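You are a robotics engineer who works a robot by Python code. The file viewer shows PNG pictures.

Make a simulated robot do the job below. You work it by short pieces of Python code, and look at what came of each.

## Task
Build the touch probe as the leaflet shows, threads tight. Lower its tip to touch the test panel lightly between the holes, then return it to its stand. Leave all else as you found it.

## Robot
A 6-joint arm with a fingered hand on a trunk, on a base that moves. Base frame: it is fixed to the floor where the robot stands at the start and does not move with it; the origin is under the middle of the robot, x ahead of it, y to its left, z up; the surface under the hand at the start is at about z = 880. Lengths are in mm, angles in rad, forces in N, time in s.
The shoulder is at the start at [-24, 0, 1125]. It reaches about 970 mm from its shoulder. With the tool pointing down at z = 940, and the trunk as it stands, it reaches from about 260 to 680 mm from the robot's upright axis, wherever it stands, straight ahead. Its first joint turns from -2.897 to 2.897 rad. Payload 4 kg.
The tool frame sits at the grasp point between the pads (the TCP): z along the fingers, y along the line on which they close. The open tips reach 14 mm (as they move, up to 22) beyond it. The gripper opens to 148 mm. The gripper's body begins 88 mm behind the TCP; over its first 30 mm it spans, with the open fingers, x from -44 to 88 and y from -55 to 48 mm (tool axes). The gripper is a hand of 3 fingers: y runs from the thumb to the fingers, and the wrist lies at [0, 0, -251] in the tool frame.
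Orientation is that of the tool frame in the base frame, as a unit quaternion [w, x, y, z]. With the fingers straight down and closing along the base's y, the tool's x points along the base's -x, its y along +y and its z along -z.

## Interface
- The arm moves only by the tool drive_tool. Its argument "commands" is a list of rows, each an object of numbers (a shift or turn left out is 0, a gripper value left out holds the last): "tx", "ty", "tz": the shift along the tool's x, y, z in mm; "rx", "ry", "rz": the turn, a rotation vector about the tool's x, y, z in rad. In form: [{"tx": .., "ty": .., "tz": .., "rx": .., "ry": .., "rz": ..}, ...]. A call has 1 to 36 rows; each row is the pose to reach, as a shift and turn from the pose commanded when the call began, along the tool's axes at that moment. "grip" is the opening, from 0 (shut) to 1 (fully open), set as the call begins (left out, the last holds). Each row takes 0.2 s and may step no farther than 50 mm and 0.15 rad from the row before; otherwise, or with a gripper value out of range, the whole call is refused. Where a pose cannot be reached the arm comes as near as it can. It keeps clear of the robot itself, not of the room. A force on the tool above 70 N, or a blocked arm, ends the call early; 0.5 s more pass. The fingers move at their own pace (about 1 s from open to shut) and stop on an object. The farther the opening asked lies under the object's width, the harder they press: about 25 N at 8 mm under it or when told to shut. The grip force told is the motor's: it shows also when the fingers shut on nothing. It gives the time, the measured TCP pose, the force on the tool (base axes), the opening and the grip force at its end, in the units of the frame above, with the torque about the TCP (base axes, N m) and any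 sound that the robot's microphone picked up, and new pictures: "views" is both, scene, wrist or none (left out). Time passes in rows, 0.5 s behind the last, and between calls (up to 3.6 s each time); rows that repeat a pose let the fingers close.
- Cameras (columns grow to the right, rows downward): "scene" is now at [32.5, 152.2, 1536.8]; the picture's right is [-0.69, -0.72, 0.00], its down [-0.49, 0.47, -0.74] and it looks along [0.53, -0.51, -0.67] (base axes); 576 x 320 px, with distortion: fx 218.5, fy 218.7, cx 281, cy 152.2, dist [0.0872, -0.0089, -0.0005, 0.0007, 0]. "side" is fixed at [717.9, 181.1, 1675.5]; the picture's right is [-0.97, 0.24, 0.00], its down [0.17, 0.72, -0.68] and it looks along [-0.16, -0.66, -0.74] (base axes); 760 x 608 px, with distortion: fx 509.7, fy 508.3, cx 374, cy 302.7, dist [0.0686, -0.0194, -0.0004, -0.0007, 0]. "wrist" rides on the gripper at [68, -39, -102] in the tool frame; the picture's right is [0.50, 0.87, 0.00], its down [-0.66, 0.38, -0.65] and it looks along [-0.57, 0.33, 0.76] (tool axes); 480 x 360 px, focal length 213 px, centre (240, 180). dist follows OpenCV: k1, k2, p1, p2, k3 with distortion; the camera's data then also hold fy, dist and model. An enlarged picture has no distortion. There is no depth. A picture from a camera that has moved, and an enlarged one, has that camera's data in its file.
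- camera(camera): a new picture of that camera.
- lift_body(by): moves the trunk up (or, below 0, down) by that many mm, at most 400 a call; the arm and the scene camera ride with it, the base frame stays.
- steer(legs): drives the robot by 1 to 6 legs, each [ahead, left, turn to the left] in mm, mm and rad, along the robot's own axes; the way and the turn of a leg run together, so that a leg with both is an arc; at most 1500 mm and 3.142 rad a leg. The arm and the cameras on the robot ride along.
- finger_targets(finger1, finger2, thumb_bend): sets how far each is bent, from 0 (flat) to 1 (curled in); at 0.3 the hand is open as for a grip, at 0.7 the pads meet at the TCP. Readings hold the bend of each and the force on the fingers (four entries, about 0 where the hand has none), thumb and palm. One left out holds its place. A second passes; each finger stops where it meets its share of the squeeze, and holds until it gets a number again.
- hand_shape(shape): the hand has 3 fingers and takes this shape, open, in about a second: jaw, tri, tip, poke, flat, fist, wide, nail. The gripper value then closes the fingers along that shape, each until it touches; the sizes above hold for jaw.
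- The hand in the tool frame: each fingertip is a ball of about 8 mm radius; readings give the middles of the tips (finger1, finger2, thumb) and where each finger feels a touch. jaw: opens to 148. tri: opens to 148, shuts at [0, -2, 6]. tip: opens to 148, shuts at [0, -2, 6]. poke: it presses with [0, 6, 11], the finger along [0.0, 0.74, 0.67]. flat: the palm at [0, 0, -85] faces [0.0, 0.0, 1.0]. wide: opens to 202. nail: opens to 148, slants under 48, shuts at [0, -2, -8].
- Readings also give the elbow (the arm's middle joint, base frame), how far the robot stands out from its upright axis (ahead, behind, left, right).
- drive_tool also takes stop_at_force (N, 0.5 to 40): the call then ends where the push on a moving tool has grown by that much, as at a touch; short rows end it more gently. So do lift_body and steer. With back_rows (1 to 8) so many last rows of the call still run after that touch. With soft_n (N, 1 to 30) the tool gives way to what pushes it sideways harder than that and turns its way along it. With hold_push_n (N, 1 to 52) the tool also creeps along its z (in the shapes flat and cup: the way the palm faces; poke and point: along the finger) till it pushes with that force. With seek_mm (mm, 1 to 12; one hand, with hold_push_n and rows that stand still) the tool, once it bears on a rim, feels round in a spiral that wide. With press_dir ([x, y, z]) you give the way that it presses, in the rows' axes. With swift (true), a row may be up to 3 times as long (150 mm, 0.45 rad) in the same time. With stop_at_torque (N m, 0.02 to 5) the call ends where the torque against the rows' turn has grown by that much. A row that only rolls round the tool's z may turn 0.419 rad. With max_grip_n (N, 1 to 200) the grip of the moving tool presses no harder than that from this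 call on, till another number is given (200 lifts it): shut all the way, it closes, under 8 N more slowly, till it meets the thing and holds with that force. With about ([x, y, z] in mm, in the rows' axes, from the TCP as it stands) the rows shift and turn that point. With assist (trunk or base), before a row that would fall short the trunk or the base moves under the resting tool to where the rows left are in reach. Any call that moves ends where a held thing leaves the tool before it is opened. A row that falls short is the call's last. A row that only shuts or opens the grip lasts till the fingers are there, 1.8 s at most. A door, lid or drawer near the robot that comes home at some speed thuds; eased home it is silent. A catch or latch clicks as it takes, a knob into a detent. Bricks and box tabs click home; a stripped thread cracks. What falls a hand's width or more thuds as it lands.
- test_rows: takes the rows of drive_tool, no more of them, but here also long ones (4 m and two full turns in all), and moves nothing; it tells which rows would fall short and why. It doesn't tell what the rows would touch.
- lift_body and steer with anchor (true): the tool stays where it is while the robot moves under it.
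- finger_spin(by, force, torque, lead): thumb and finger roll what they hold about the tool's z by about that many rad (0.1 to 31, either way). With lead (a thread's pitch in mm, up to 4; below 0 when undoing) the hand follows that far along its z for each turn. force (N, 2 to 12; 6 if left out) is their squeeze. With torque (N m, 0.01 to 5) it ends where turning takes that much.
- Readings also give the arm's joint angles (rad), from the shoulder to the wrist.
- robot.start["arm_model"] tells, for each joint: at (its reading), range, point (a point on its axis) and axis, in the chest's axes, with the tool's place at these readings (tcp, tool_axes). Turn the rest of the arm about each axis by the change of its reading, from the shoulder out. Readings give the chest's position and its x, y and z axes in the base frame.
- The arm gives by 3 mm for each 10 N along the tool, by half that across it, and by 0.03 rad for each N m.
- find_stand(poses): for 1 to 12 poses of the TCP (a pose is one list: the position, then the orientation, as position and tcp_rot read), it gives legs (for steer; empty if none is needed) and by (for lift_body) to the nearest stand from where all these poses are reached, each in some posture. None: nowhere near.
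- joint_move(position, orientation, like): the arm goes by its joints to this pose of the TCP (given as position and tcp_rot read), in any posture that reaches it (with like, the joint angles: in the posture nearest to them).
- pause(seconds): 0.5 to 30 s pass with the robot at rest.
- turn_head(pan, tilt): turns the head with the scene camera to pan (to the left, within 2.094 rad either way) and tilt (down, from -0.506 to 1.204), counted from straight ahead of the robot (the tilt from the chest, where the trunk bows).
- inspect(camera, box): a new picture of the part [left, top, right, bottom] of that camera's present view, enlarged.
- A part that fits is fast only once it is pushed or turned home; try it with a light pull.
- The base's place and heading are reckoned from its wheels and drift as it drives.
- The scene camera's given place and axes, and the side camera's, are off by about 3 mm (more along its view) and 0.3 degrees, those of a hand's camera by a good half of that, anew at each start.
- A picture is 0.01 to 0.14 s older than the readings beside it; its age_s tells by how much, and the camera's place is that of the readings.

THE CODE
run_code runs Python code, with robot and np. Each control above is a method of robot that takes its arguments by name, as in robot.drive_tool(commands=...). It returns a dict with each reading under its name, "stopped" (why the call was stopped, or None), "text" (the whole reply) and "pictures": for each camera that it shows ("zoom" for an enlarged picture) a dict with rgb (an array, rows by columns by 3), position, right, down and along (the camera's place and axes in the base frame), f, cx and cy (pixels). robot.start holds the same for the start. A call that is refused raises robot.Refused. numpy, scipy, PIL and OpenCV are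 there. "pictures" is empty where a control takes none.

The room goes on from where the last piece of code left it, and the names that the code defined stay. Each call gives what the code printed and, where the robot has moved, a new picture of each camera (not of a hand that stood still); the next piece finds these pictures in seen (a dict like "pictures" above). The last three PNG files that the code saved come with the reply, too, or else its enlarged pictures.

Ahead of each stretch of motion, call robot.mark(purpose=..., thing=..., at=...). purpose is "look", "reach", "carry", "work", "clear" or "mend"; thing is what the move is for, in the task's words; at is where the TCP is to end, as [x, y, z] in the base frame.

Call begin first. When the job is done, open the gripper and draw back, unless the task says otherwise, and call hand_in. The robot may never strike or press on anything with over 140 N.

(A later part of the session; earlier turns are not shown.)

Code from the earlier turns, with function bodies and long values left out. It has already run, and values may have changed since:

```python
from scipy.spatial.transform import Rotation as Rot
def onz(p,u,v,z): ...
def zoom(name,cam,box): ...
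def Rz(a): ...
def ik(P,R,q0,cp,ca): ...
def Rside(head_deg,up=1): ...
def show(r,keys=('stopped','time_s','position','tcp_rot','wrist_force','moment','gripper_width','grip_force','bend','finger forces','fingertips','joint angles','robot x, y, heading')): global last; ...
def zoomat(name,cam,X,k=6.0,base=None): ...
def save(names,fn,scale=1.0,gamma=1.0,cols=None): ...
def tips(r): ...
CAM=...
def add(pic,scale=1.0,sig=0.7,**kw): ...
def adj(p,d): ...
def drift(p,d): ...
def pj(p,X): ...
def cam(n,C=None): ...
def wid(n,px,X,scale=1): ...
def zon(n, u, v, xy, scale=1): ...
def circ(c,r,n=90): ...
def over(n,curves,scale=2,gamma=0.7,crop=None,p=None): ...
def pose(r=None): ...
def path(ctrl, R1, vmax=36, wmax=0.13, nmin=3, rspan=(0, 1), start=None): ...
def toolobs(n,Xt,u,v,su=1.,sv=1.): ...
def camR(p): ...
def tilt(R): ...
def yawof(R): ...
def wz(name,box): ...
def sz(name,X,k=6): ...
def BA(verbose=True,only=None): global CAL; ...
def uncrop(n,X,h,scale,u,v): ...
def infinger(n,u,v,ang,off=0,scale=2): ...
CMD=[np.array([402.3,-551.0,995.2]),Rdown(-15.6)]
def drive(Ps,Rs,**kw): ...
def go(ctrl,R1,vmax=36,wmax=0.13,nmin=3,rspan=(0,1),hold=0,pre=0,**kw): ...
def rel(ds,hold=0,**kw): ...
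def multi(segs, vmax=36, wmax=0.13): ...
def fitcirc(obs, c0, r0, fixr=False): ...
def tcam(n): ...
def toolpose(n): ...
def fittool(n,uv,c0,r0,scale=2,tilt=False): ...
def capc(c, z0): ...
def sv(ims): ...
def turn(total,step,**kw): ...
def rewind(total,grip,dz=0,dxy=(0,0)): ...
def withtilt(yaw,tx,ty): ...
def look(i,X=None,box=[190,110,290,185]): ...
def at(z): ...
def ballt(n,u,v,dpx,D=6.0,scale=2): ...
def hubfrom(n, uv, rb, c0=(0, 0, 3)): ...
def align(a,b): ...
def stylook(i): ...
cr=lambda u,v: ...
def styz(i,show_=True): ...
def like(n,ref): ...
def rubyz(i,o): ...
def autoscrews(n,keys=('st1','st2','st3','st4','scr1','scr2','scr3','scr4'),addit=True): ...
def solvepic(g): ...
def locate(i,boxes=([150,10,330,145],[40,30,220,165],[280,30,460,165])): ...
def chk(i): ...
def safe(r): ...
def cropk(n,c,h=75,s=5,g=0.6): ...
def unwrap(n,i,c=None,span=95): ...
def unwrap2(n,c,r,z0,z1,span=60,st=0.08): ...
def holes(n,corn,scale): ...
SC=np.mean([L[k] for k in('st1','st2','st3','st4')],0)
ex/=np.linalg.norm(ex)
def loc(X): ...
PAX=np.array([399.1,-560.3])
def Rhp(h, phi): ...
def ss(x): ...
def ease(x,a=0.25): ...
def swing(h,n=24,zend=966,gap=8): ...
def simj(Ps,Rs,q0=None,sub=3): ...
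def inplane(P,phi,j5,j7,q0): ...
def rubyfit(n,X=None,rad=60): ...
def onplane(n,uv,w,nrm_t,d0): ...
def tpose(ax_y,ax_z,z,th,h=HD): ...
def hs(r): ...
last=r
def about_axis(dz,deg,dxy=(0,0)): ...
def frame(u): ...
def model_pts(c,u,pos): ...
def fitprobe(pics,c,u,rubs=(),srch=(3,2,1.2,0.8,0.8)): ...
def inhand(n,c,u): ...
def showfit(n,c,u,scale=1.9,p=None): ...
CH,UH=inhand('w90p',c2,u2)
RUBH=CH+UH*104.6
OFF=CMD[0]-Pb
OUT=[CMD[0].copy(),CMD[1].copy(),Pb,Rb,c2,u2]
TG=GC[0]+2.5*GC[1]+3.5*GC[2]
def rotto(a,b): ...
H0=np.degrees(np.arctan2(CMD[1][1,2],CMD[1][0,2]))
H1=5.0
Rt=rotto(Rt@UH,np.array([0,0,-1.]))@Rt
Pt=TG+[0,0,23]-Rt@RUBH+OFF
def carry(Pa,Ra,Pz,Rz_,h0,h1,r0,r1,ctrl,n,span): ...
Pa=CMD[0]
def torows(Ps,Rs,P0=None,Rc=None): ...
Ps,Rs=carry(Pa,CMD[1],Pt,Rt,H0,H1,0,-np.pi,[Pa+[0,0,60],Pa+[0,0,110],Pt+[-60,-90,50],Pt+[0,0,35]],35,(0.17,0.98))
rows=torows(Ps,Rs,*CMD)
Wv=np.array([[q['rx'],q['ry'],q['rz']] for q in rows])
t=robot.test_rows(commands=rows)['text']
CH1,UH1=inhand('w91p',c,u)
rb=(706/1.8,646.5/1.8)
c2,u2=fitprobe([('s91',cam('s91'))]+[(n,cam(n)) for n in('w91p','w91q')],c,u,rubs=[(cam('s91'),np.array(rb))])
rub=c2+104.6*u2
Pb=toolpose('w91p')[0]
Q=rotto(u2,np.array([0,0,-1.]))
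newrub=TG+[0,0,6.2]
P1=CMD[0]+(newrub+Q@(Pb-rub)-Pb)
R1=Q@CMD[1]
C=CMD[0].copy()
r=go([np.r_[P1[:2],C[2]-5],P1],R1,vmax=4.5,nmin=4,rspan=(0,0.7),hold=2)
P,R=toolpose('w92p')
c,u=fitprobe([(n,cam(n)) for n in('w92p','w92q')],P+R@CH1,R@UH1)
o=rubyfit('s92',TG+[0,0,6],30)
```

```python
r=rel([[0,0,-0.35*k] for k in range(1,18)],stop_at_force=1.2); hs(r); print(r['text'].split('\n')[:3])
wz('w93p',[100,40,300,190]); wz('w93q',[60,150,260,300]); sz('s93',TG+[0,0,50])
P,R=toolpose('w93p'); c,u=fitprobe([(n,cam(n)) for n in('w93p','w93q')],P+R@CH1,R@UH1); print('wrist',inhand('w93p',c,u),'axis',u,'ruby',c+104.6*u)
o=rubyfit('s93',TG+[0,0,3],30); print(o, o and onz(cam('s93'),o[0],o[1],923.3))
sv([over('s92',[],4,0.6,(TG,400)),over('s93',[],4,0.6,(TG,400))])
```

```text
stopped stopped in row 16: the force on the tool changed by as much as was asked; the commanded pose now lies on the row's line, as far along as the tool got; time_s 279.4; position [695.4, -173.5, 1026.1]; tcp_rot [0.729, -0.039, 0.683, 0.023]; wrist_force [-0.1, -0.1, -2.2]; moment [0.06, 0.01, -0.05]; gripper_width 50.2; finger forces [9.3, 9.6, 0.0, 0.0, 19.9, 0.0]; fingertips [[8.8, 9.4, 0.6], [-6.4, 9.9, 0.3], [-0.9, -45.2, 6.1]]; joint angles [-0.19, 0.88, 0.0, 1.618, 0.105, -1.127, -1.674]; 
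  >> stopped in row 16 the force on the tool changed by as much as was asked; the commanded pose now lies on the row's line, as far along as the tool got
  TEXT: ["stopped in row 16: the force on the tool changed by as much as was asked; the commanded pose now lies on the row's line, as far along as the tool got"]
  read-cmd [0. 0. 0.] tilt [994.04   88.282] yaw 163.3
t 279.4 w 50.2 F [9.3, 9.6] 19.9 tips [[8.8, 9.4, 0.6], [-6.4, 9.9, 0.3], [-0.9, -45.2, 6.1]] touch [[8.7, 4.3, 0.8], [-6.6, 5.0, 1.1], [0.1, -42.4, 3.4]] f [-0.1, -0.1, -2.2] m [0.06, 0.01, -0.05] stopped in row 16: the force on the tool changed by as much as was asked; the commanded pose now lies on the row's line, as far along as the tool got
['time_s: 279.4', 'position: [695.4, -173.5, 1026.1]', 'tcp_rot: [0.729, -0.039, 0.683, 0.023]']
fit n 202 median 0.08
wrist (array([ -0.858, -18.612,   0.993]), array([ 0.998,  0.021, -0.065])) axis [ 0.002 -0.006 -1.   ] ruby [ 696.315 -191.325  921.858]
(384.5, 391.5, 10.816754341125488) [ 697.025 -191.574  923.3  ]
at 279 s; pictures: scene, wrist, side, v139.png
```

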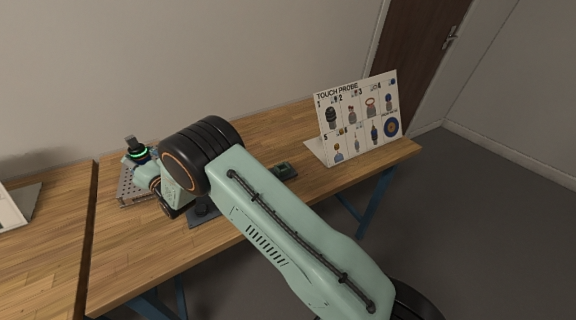

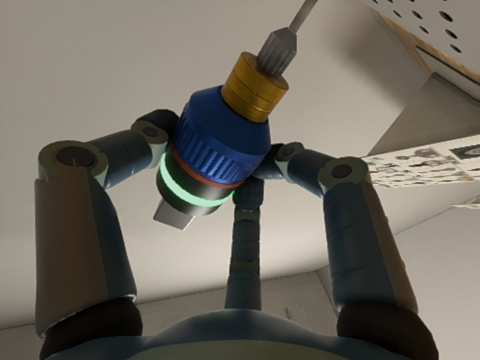

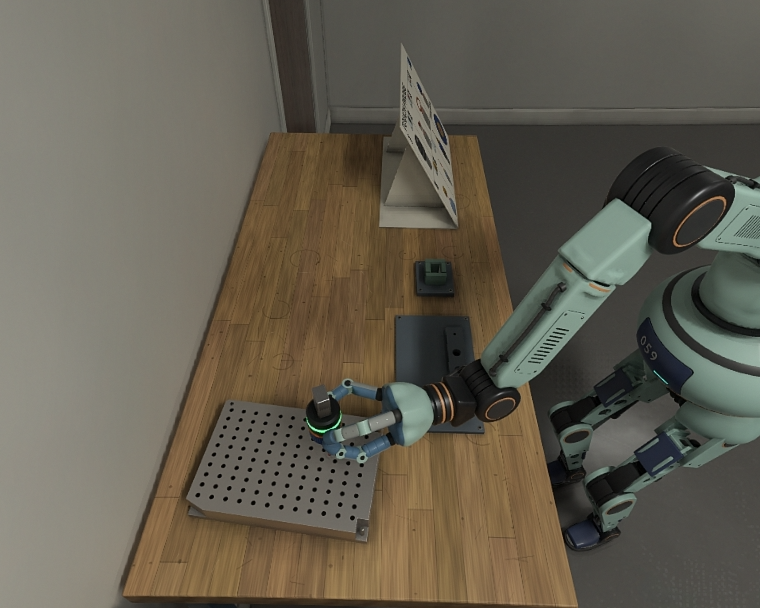

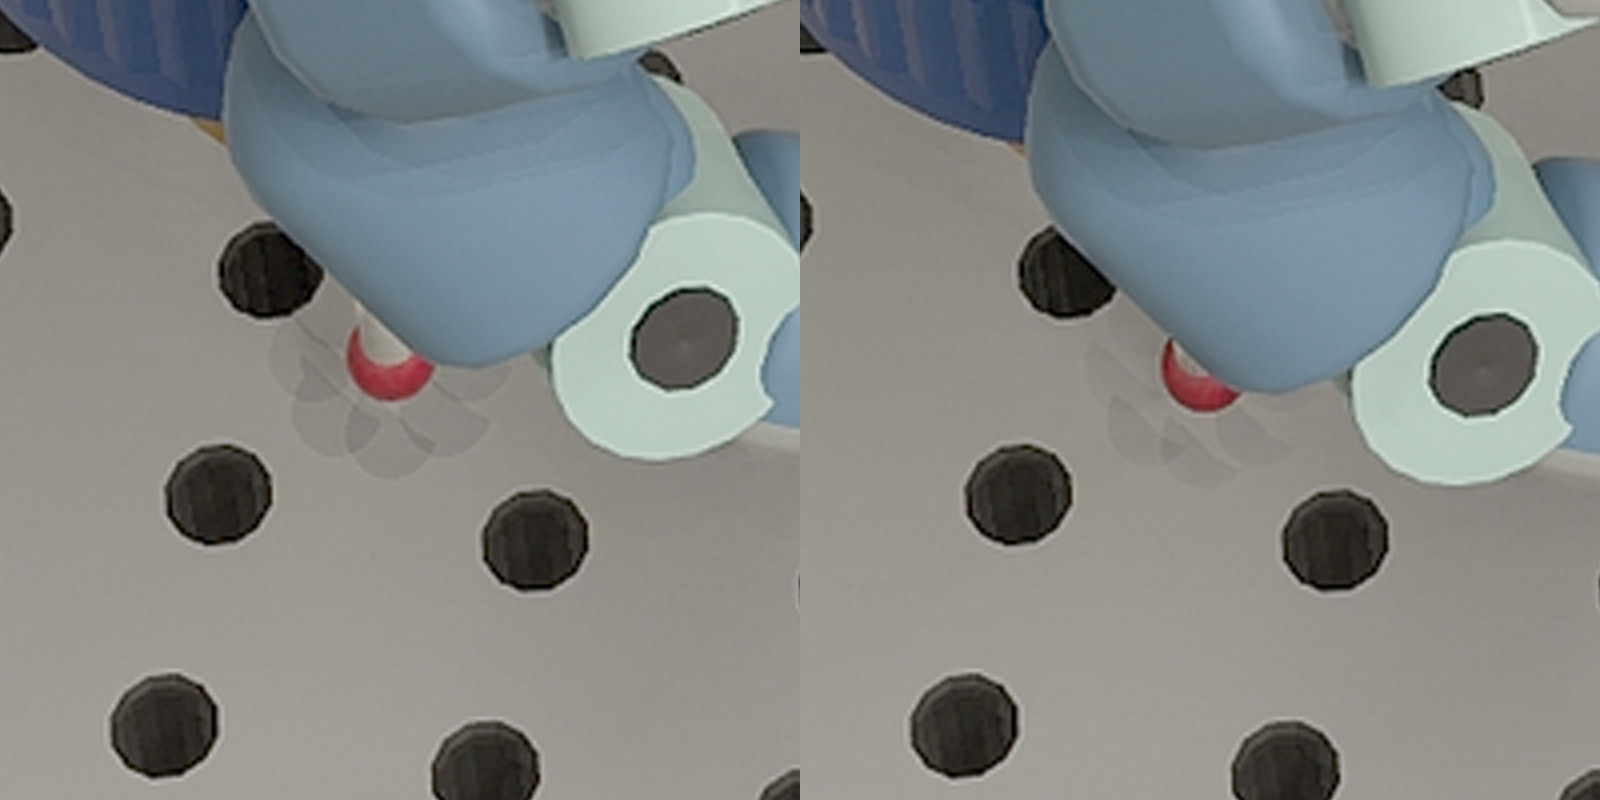

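```python
CMD[:]=[np.r_[P1[:2],1026.6],R1]
CHr=np.array([-1.2,-17.6,1.0]); UHr=np.array([1,0.015,-0.055]); UHr/=np.linalg.norm(UHr)
Rd=rotto(OUT[3]@UHr,np.array([0,0,1.]))@OUT[3]
Pd=np.r_[SC[:2],965+36]-Rd@CHr
Pz=Pd+OFF; Rzz=OUT[1]@OUT[3].T@Rd; print(Pz)
Pa=CMD[0].copy()
Ps,Rs=carry(Pa,CMD[1],Pz,Rzz,H1,H0,-np.pi,0,[Pa+[0,0,70],Pa+[-40,-60,80],Pz+[0,0,100],Pz+[0,0,50]],35,(0.09,0.89))
Ps=[Pa]+Ps; Rs=[CMD[1]]+Rs
for P,R,Rp in list(zip(Ps,Rs,[CMD[1]]+Rs))[:8]+list(zip(Ps,Rs,[CMD[1]]+Rs))[-9:]: print(P.round(0),'tip',(P+R@RUBH).round(0),'shank',(P+R@(CHr-72*UHr)).round(1),round(float(np.linalg.norm(Rot.from_matrix(Rp.T@R).as_rotvec())),3))
rows=torows(Ps,Rs,*CMD); Wv=np.array([[q['rx'],q['ry'],q['rz']] for q in rows]); print(np.linalg.norm(np.diff(Wv,axis=0),axis=1).max())
t=robot.test_rows(commands=rows)['text']; print(t)
if t.startswith('every'):
    robot.mark(purpose='carry',thing='touch probe',at=[float(x) for x in (Pz-[0,0,36]).round(0)])
    r=drive(Ps,Rs); hs(r)
    wz('w94p',[100,40,300,190]); wz('w94q',[60,150,260,300]); sz('s94',np.r_[PAX,975])
    sv([over('w94q',[],1.9,0.5),over('s94',[],1.35,0.5)])
```

```text
[ 393.67  -576.21  1003.488]
[ 695. -173. 1027.] tip [ 701. -191.  924.] shank [ 696.2 -189.4 1100.3] 0.0
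[ 695. -173. 1028.] tip [ 701. -191.  925.] shank [ 696.2 -189.4 1101.6] 0.0
[ 695. -173. 1032.] tip [ 701. -191.  929.] shank [ 696.1 -189.5 1105.3] 0.0
[ 694. -174. 1038.] tip [ 701. -192.  935.] shank [ 695.7 -190.1 1111.4] 0.0
[ 693. -175. 1046.] tip [ 699. -193.  943.] shank [ 694.3 -192.9 1119.6] 0.01
[ 690. -180. 1056.] tip [ 695. -193.  952.] shank [ 691.2 -200.4 1128.3] 0.039
[ 684. -188. 1064.] tip [ 689. -195.  960.] shank [ 685.4 -213.5 1135.8] 0.068
[ 675. -200. 1072.] tip [ 680. -196.  968.] shank [ 677.3 -231.8 1140.5] 0.096
[ 421. -540. 1060.] tip [ 435. -500. 1156.] shank [ 422.2 -540.3  984.5] 0.131
[ 411. -553. 1052.] tip [ 422. -524. 1152.] shank [ 414.  -546.1  977.1] 0.105
[ 403. -564. 1043.] tip [ 413. -542. 1145.] shank [ 407.5 -551.3  968.9] 0.076
[ 398. -571. 1033.] tip [ 406. -554. 1136.] shank [ 403.1 -555.2  959.5] 0.047
[ 395. -575. 1023.] tip [ 403. -559. 1126.] shank [ 400.7 -557.6  949.7] 0.019
[ 394. -576. 1015.] tip [ 402. -561. 1118.] shank [ 399.7 -558.8  941.2] 0.0
[ 394. -576. 1008.] tip [ 402. -561. 1111.] shank [ 399.5 -559.1  935. ] 0.0
[ 394. -576. 1005.] tip [ 401. -561. 1108.] shank [ 399.5 -559.1  931.3] 0.0
[ 394. -576. 1003.] tip [ 401. -561. 1106.] shank [ 399.5 -559.1  930.1] 0.0
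0.13883020685186676
every row is in reach
fingertips at the last pose, as now bent (base frame): [[393.0, -587.0, 1010.0], [391.0, -586.0, 996.0], [412.0, -535.0, 1001.0]]
stopped None; time_s 287.1; position [394.3, -577.4, 1003.0]; tcp_rot [0.098, 0.72, -0.098, 0.68]; wrist_force [0.1, 0.5, -3.2]; moment [-0.07, 0.04, 0.0]; gripper_width 50.4; finger forces [8.9, 8.7, 0.0, 0.1, 19.6, 0.0]; fingertips [[7.6, 8.8, -0.5], [-6.9, 9.8, 0.7], [-0.4, -45.0, 5.6]]; joint angles [0.696, 0.682, 0.0, 2.391, -0.419, -1.58, 1.627]; 
  read-cmd [ 0.63  -1.19  -0.488] tilt [ 959.984 -274.398] yaw 172.0
t 287.1 w 50.4 F [8.9, 8.7] 19.6 tips [[7.6, 8.8, -0.5], [-6.9, 9.8, 0.7], [-0.4, -45.0, 5.6]] touch [[7.2, 3.5, 0.2], [-7.5, 3.8, 1.0], [-0.4, -42.1, 5.0]] f [0.1, 0.5, -3.2] m [-0.07, 0.04, 0.0] None
at 287 s; pictures: scene, wrist, side, v140.png
```

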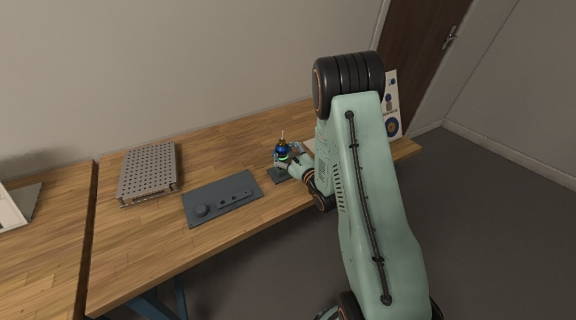

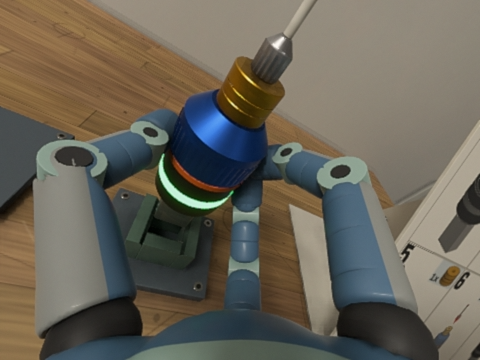

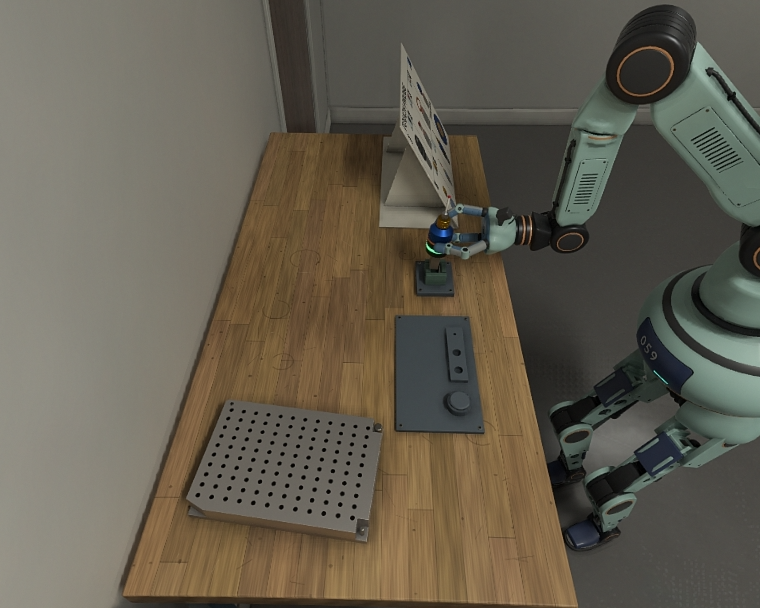

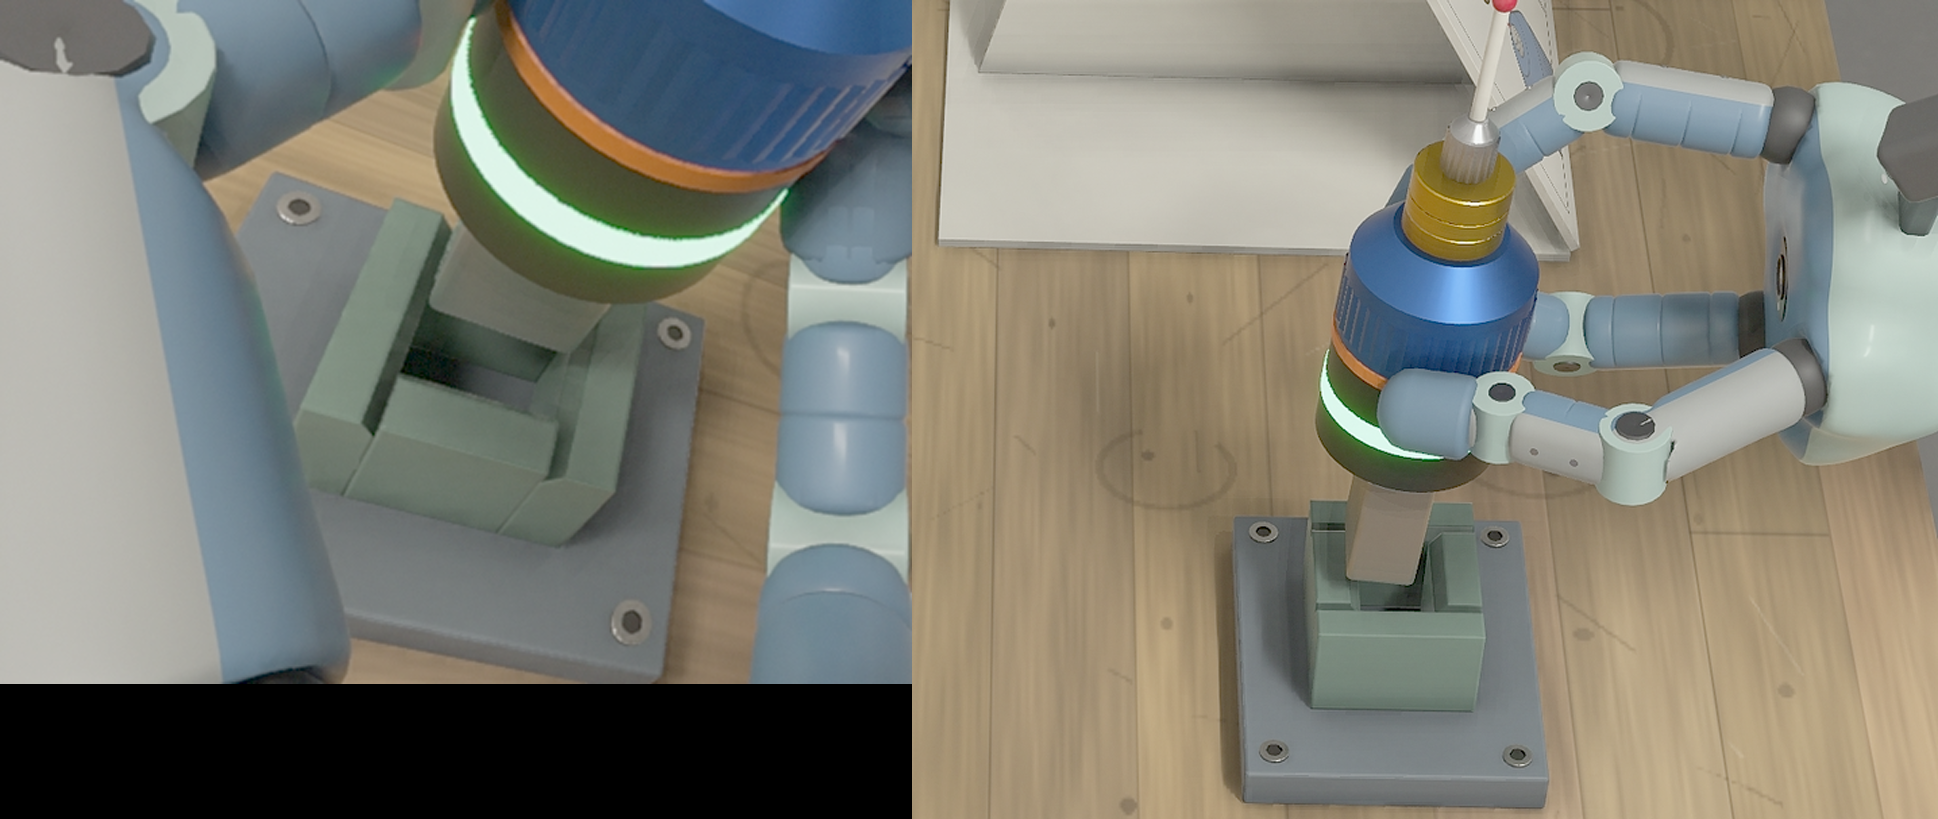

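```python
print(autoscrews('w94q'),solvepic('w94')); Pb,Rb=toolpose('w94p'); print(Pb)
c,u=fitprobe([(n,cam(n)) for n in('w94p','w94q')],Pb+Rb@CHr,Rb@UHr,srch=(4,3,2,1.2,0.8,0.8)); print('wrist',c,u,inhand('w94p',c,u))
c2,u2=fitprobe([('s94',cam('s94'))]+[(n,cam(n)) for n in('w94p','w94q')],c,u); print('both',c2,u2,'shank end',loc(c2-72*u2))
wz('w94z',[140,185,220,245])
def shank(c,u,yaw,a=9.0,b=12.6,s0=893,s1=935):
    e1=Rz(np.radians(yaw))@ex; e1=e1-u*(e1@u); e1/=np.linalg.norm(e1); e2=np.cross(u,e1); out=[]
    K=[c+u*(s0-965)+i*a*e1+j*b*e2 for i,j in((1,1),(-1,1),(-1,-1),(1,-1))]
    for k in range(4):
        out.append(np.linspace(K[k],K[(k+1)%4],12)); out.append(np.linspace(K[k],K[k]+u*(s1-s0),12))
    return out
sv([over('w94z',shank(c2,u2,0),2,0.5),over('s94',shank(c2,u2,0),5,0.5,(np.r_[PAX,930],400))])
sv([showfit('w94p',c2,u2),showfit('s94',c2,u2,1.3)])
```

```text
{'st1': (157.43065010289794, 108.74494504884969), 'st3': (355.4758229566081, 175.08866103129338), 'st4': (332.5626877211384, 327.3301468952456)} 0.8295970343174494
[ 393.379 -576.983 1002.888]
fit n 134 median 0.14
wrist [ 401.113 -559.924  998.984] [ 0.021 -0.038  0.999] (array([ -3.535, -18.577,   2.915]), array([ 0.999,  0.042, -0.029]))
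fit n 193 median 0.24
both [ 400.506 -559.689  999.655] [ 0.014 -0.033  0.999] shank end [ -0.3   3.  927.7]
at 287 s; pictures: v141.png, v142.png
```

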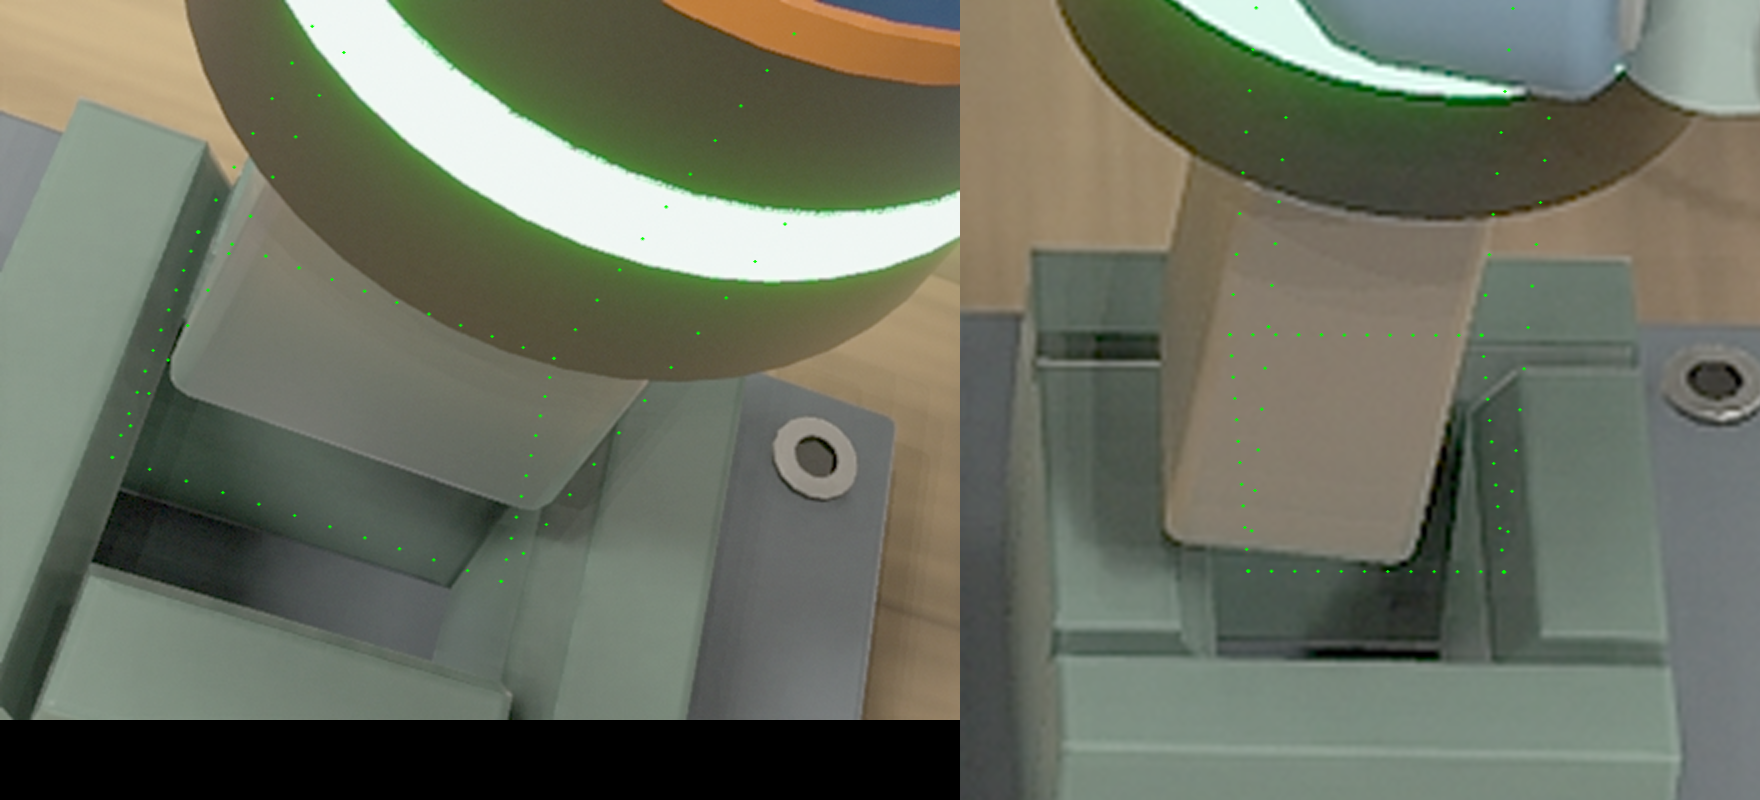

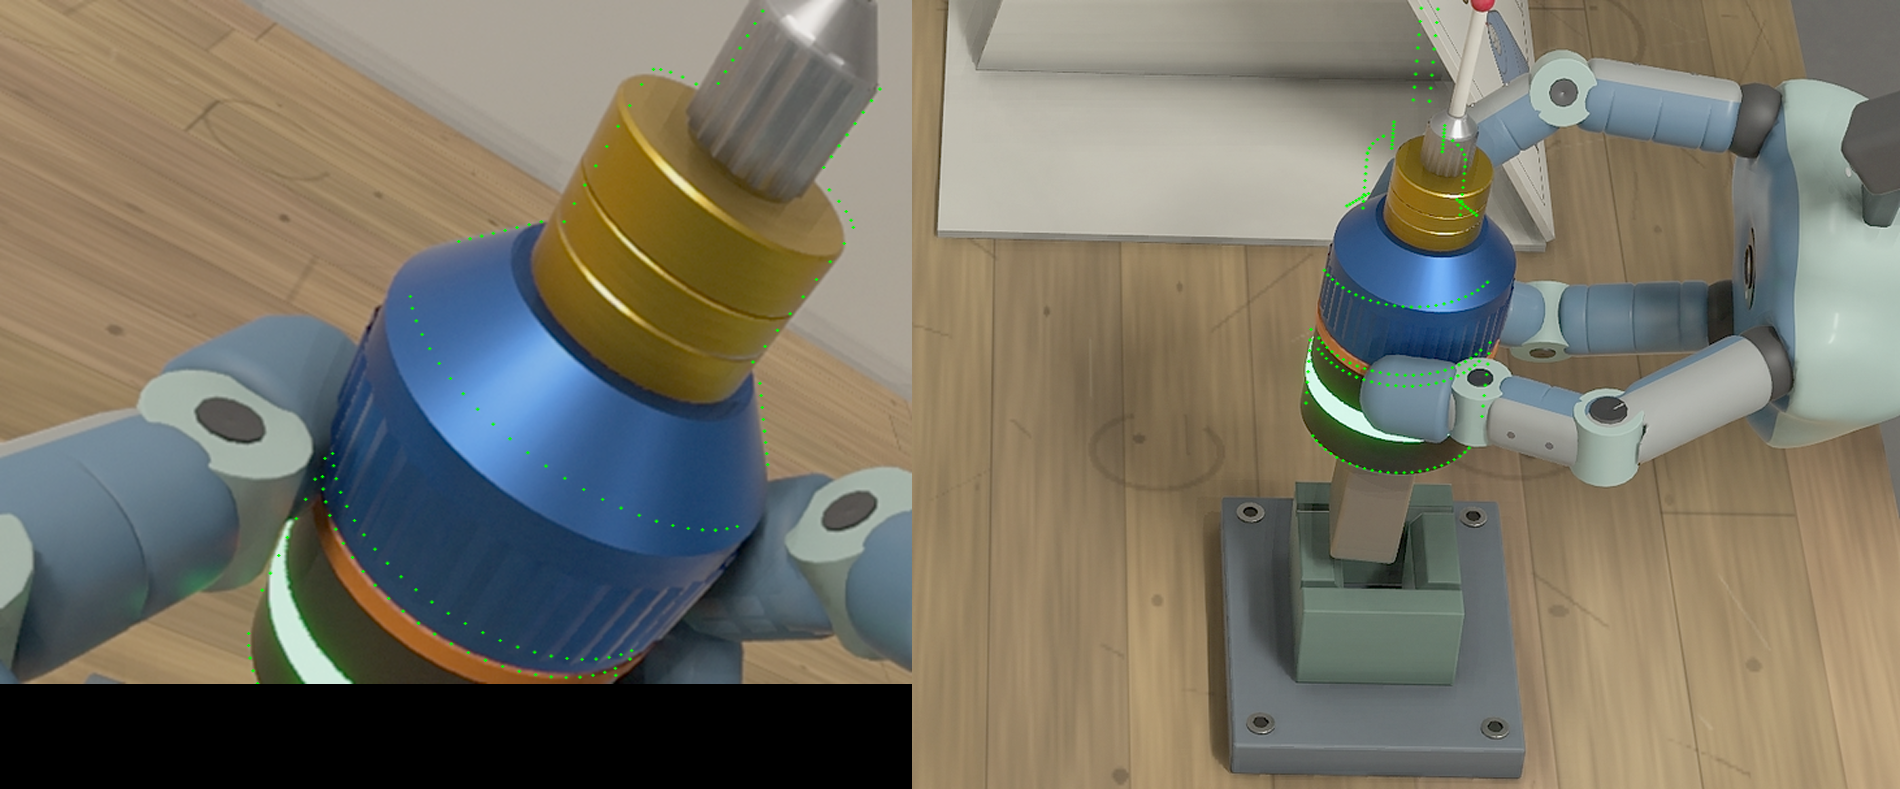

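```python
sz('s94t',np.r_[PAX,1050]); o=rubyfit('s94t',np.array([390,-557,1105.]),22); print(o)
c2,u2=fitprobe([('s94',cam('s94'))]+[(n,cam(n)) for n in('w94p','w94q')],[399,-559,1001],[-0.09,0.025,1],rubs=[(cam('s94t'),np.array(o))],srch=(2.5,2,1.5,1.2,0.8,0.8)); print('both',c2,u2,'shank end',loc(c2-72*u2),inhand('w94p',c2,u2))
sv([over('w94z',shank(c2,u2,0),2,0.5),over('s94',shank(c2,u2,0),5,0.5,(np.r_[PAX,930],400))])
sv([showfit('w94p',c2,u2),showfit('s94',c2,u2,1.3)])
```

```text
(417.3457336425781, 172.51063537597656, 9.34414005279541)
fit n 351 median 0.16
both [ 399.028 -558.534 1000.087] [-0.073  0.021  0.997] shank end [  5.    1.7 928.3] (array([ -2.568, -19.321,   0.464]), array([ 0.991,  0.011, -0.135]))
at 287 s; pictures: v143.png, v144.png
```

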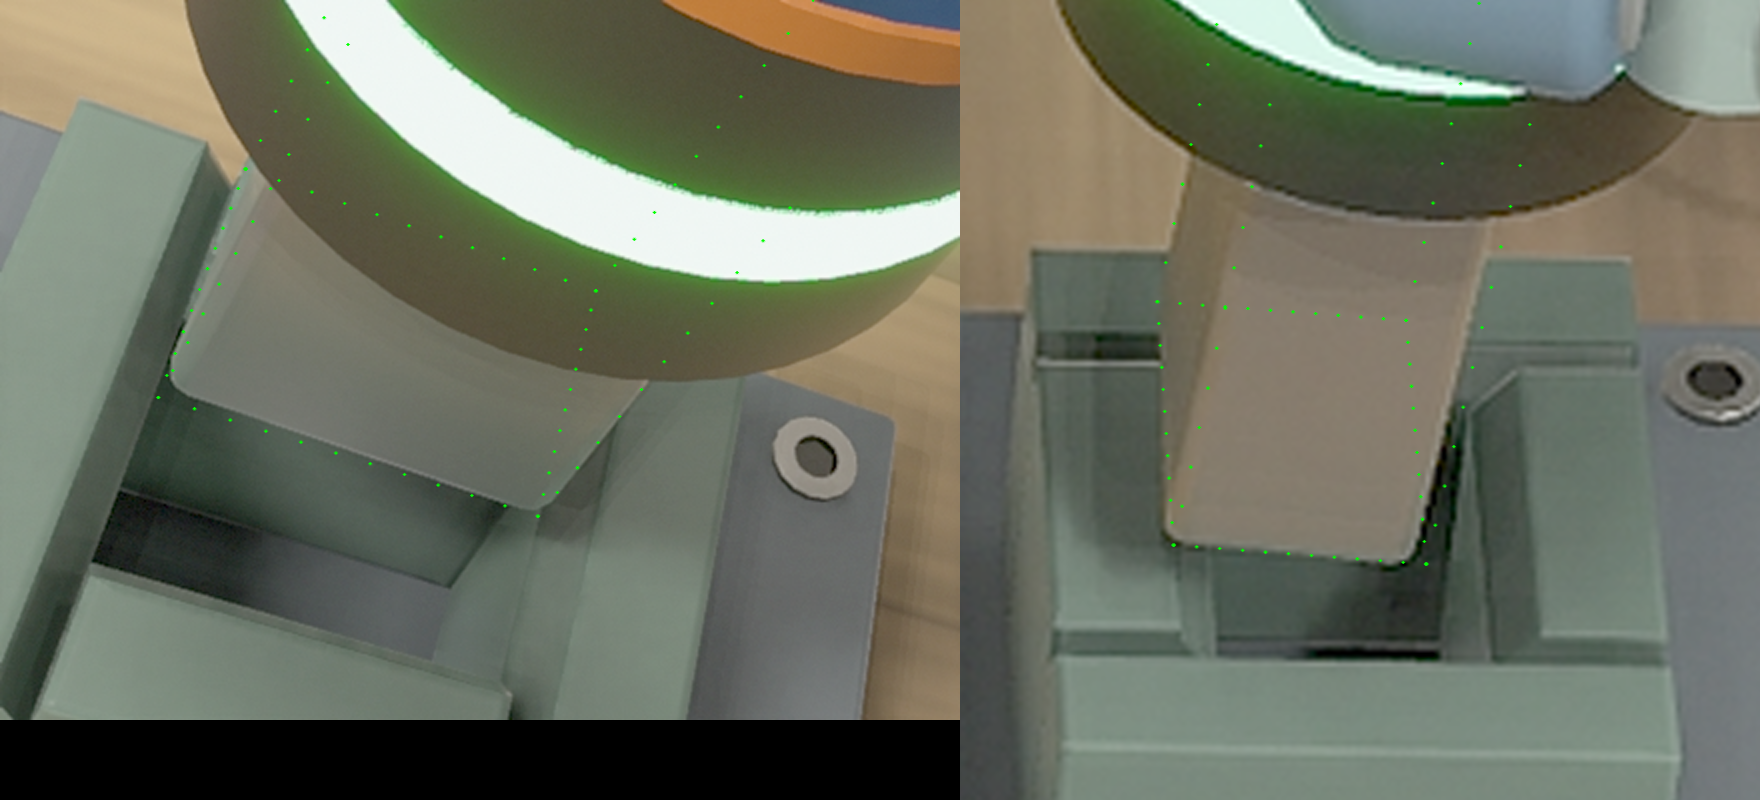

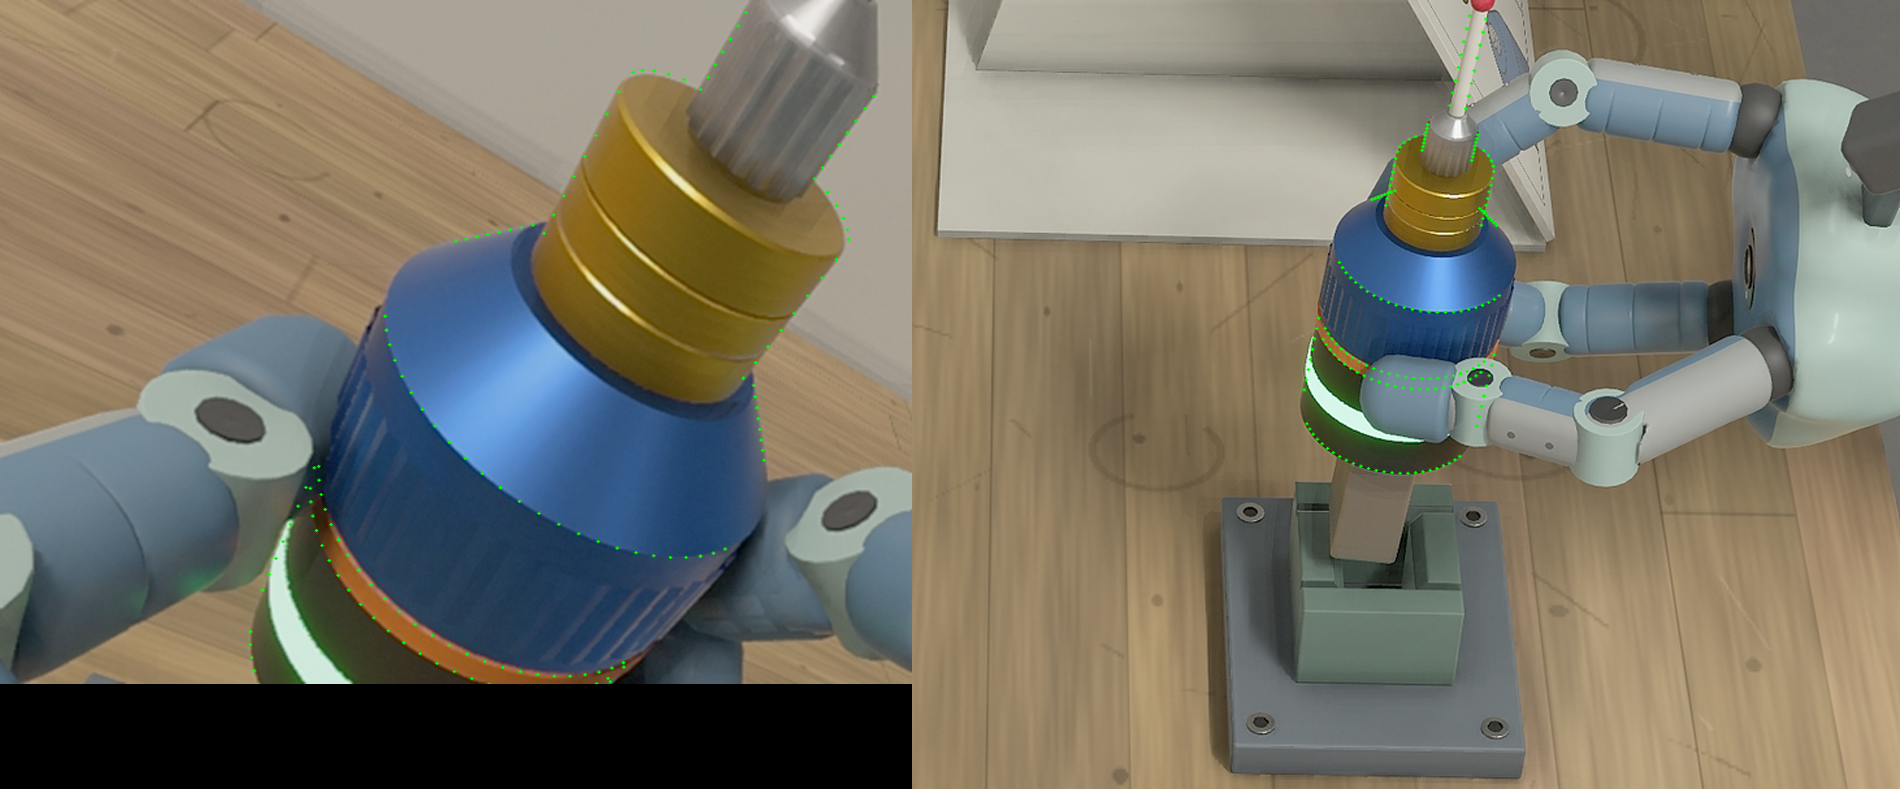

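```python
Q=rotto(u2,np.array([0,0,1.]))
Pn=CMD[0]+(np.r_[SC[:2],995.5]+Q@(Pb-c2)-Pb); Rn=Q@CMD[1]
print(Pn,Rn)
Ps_=[Pn,Pn+[0,0,-15],Pn+[0,0,-32]]
print(robot.test_rows(commands=torows(Ps_,[Rn]*3,*CMD))['text'])
robot.mark(purpose='carry',thing='touch probe',at=[float(v) for v in Pn+[0,0,-30.5]])
r=go([Pn],Rn,vmax=3,wmax=0.025,nmin=3,stop_at_force=3)
hs(r)
wz('w95p',[100,40,300,190]); wz('w95q',[60,150,260,300]); sz('s95',np.r_[SC[:2],985])
```

```text
[ 393.855 -578.091  998.918] [[ 0.127 -0.271  0.954]
 [-0.027 -0.963 -0.27 ]
 [ 0.992  0.008 -0.129]]
every row is in reach
fingertips at the last pose, as now bent (base frame): [[393.0, -587.0, 972.0], [391.0, -588.0, 958.0], [411.0, -536.0, 964.0]]
stopped None; time_s 288.7; position [394.7, -578.4, 998.9]; tcp_rot [0.091, 0.744, -0.099, 0.654]; wrist_force [0.1, -0.6, -3.2]; moment [-0.03, 0.0, 0.02]; gripper_width 50.4; finger forces [8.8, 8.6, 0.0, 0.0, 19.6, 0.1]; fingertips [[7.6, 8.8, -0.5], [-6.9, 9.8, 0.7], [-0.4, -45.0, 5.6]]; joint angles [0.705, 0.644, 0.0, 2.393, -0.442, -1.477, 1.644]; 
  read-cmd [ 0.845 -0.309 -0.018] tilt [ 955.771 -265.077] yaw 167.2
t 288.7 w 50.4 F [8.8, 8.6] 19.6 tips [[7.6, 8.8, -0.5], [-6.9, 9.8, 0.7], [-0.4, -45.0, 5.6]] touch [[6.5, 4.5, -0.4], [-7.0, 4.3, 1.2], [0.0, -42.3, 4.7]] f [0.1, -0.6, -3.2] m [-0.03, 0.0, 0.02] None
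at 289 s; pictures: scene, wrist, side, 653_zoom.png, 654_zoom.png, 655_zoom.png
```

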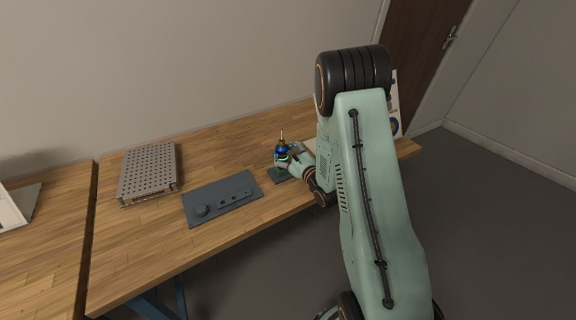

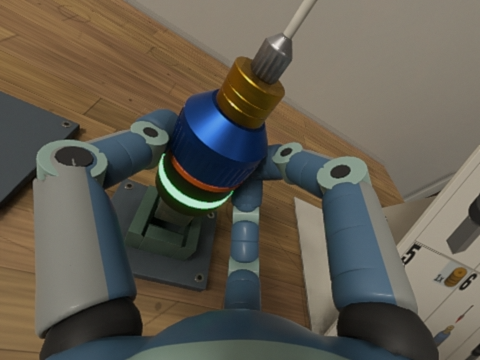

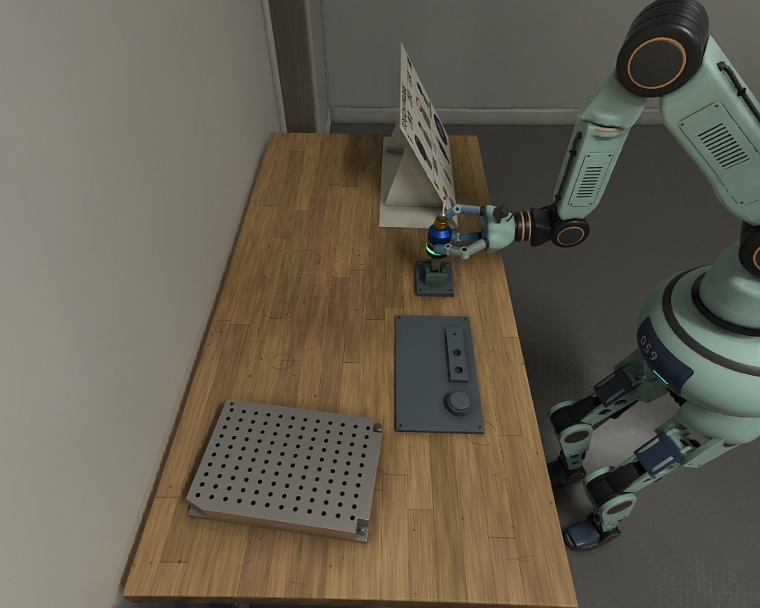

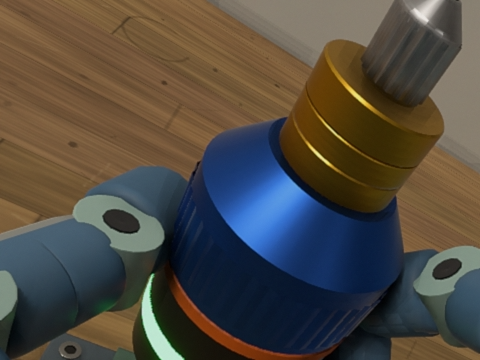

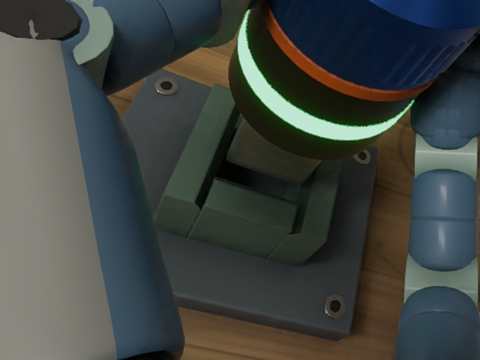

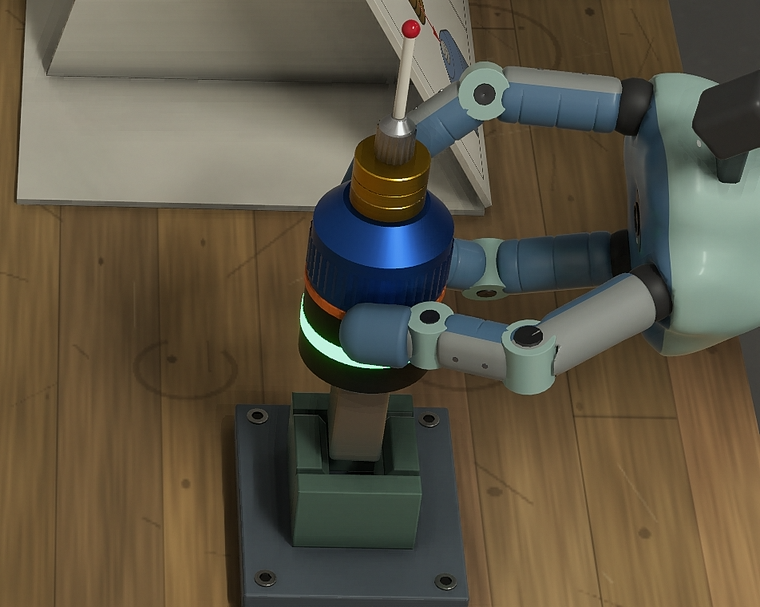

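```python
print(autoscrews('w95q')); print(solvepic('w95'))
Pb5,Rb5=toolpose('w95p'); print(Pb5,Rb5)
ch,uh=inhand('w94p',c2,u2); c0_=Pb5+Rb5@ch; u0_=Rb5@uh; print('pred',c0_,u0_)
rb=rubyfit('s95',c0_+104.6*u0_); print(rb)
c3,u3=fitprobe([(n,cam(n)) for n in('w95p','w95q','s95')],c0_,u0_,rubs=[(cam('s95'),np.array(rb))],srch=(2,1.2,0.8,0.8))
print(c3,u3,inhand('w95p',c3,u3),'shank end',loc(c3+u3*(893-965)),'ring',loc(c3))
sv([over('w95q',[model_pts(c3,u3,cam('w95q')['position'])[0]]+shank(c3,u3,0),1.9,0.6),over('s95',[model_pts(c3,u3,cam('s95')['position'])[0]]+shank(c3,u3,0),1.2,0.6)])
```

```text
{'st1': (166.43202672976216, 85.48665629081056), 'st3': (362.8230714133626, 155.90429523350025), 'st4': (335.4630912586497, 305.9721150477946)}
0.49709944297129977
[ 393.972 -578.294  998.293] [[ 0.126 -0.268  0.955]
 [-0.026 -0.963 -0.267]
 [ 0.992  0.009 -0.128]]
pred [ 399.267 -559.736  995.52 ] [-0.007 -0.     1.   ]
(421.1861877441406, 27.580503463745117, 19.092947006225586)
fit n 352 median 0.16
[ 399.137 -559.761  995.642] [-0.009  0.001  1.   ] (array([ -2.462, -19.261,   0.331]), array([ 0.991,  0.01 , -0.137])) shank end [  0.6   0.7 923.6] ring [ -0.    0.6 995.6]
at 289 s; pictures: v145.png
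```

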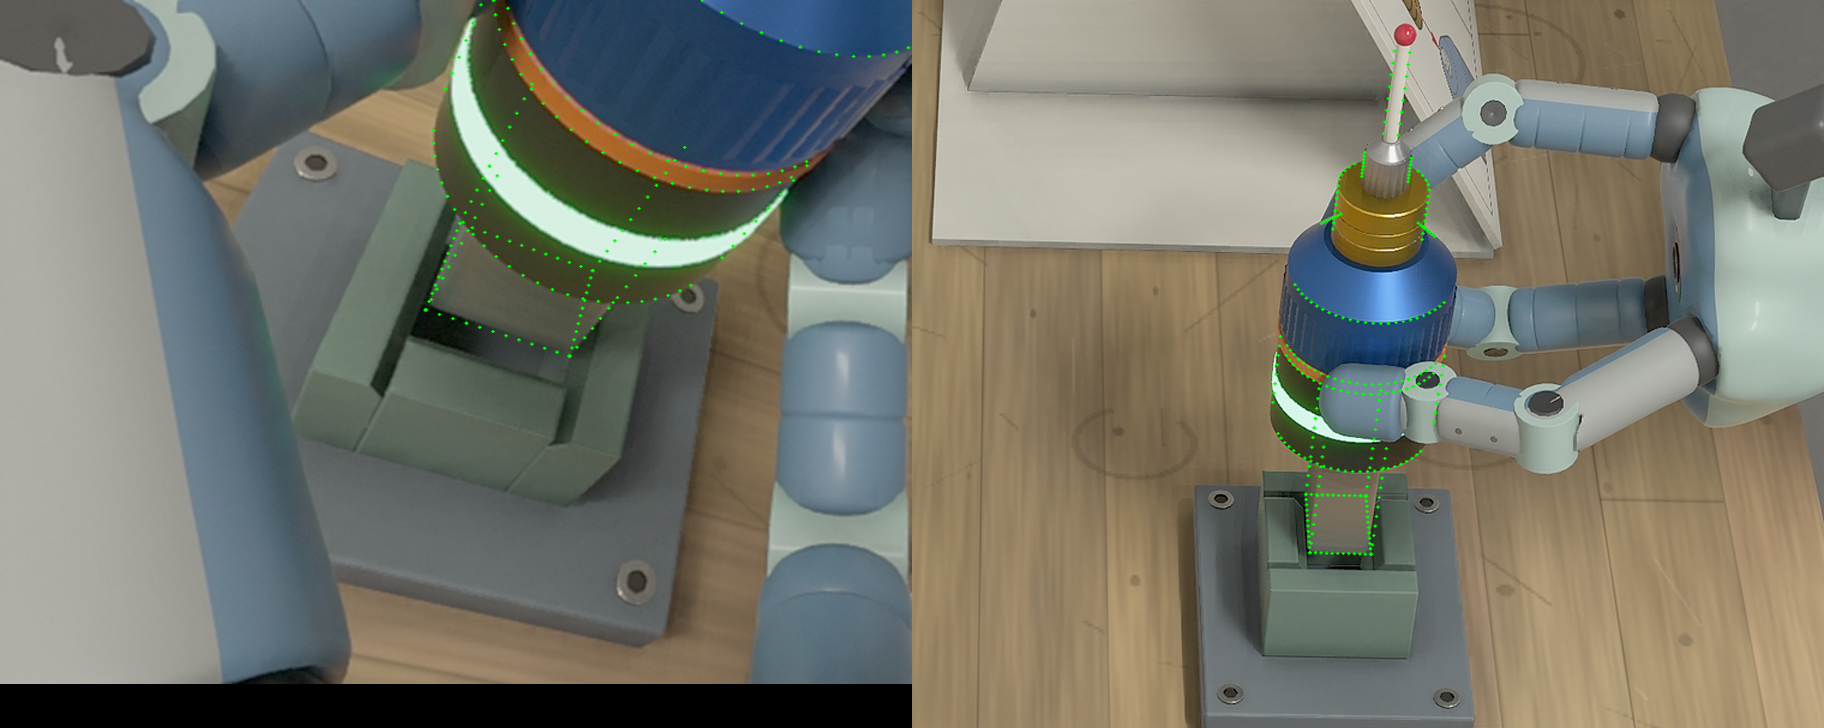

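```python
Q=rotto(u3,np.array([0,0,1.]))
Pn=CMD[0]+(np.r_[SC[:2],990.6]+Q@(Pb5-c3)-Pb5); Rn=Q@CMD[1]
dz=[0,-5,-10,-15,-20,-23,-25,-26,-27]
robot.mark(purpose='carry',thing='touch probe',at=[float(v) for v in Pn+[0,0,-26]])
r=drive([Pn+[0,0,d] for d in dz],[Rn]*len(dz),stop_at_force=3.5)
hs(r)
wz('w96p',[100,40,300,190]); wz('w96q',[60,150,260,300]); sz('s96',np.r_[SC[:2],975])
```

```text
stopped stopped in row 9: the force on the tool changed by as much as was asked; the commanded pose now lies on the row's line, as far along as the tool got; time_s 291.3; position [394.2, -578.9, 967.5]; tcp_rot [0.091, 0.749, -0.098, 0.649]; wrist_force [0.4, 0.9, -2.2]; moment [-0.01, 0.01, 0.03]; gripper_width 50.2; finger forces [8.5, 8.2, 0.0, 0.0, 19.5, 0.0]; fingertips [[6.9, 10.3, 0.6], [-6.9, 9.8, 0.7], [-0.2, -44.3, 4.4]]; joint angles [0.7, 0.733, 0.0, 2.363, -0.435, -1.518, 1.616]; 
  >> stopped in row 9 the force on the tool changed by as much as was asked; the commanded pose now lies on the row's line, as far along as the tool got
  TEXT: ["stopped in row 9: the force on the tool changed by as much as was asked; the commanded pose now lies on the row's line, as far along as the tool got"]
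  read-cmd [0. 0. 0.] tilt [ 954.283 -263.499] yaw 168.3
t 291.3 w 50.2 F [8.5, 8.2] 19.5 tips [[6.9, 10.3, 0.6], [-6.9, 9.8, 0.7], [-0.2, -44.3, 4.4]] touch [[6.8, 3.7, 0.0], [-5.8, 3.9, 1.7], [0.1, -41.7, 4.4]] f [0.4, 0.9, -2.2] m [-0.01, 0.01, 0.03] stopped in row 9: the force on the tool changed by as much as was asked; the commanded pose now lies on the row's line, as far along as the tool got
at 291 s; pictures: scene, wrist, side, 658_zoom.png, 659_zoom.png, 660_zoom.png
```

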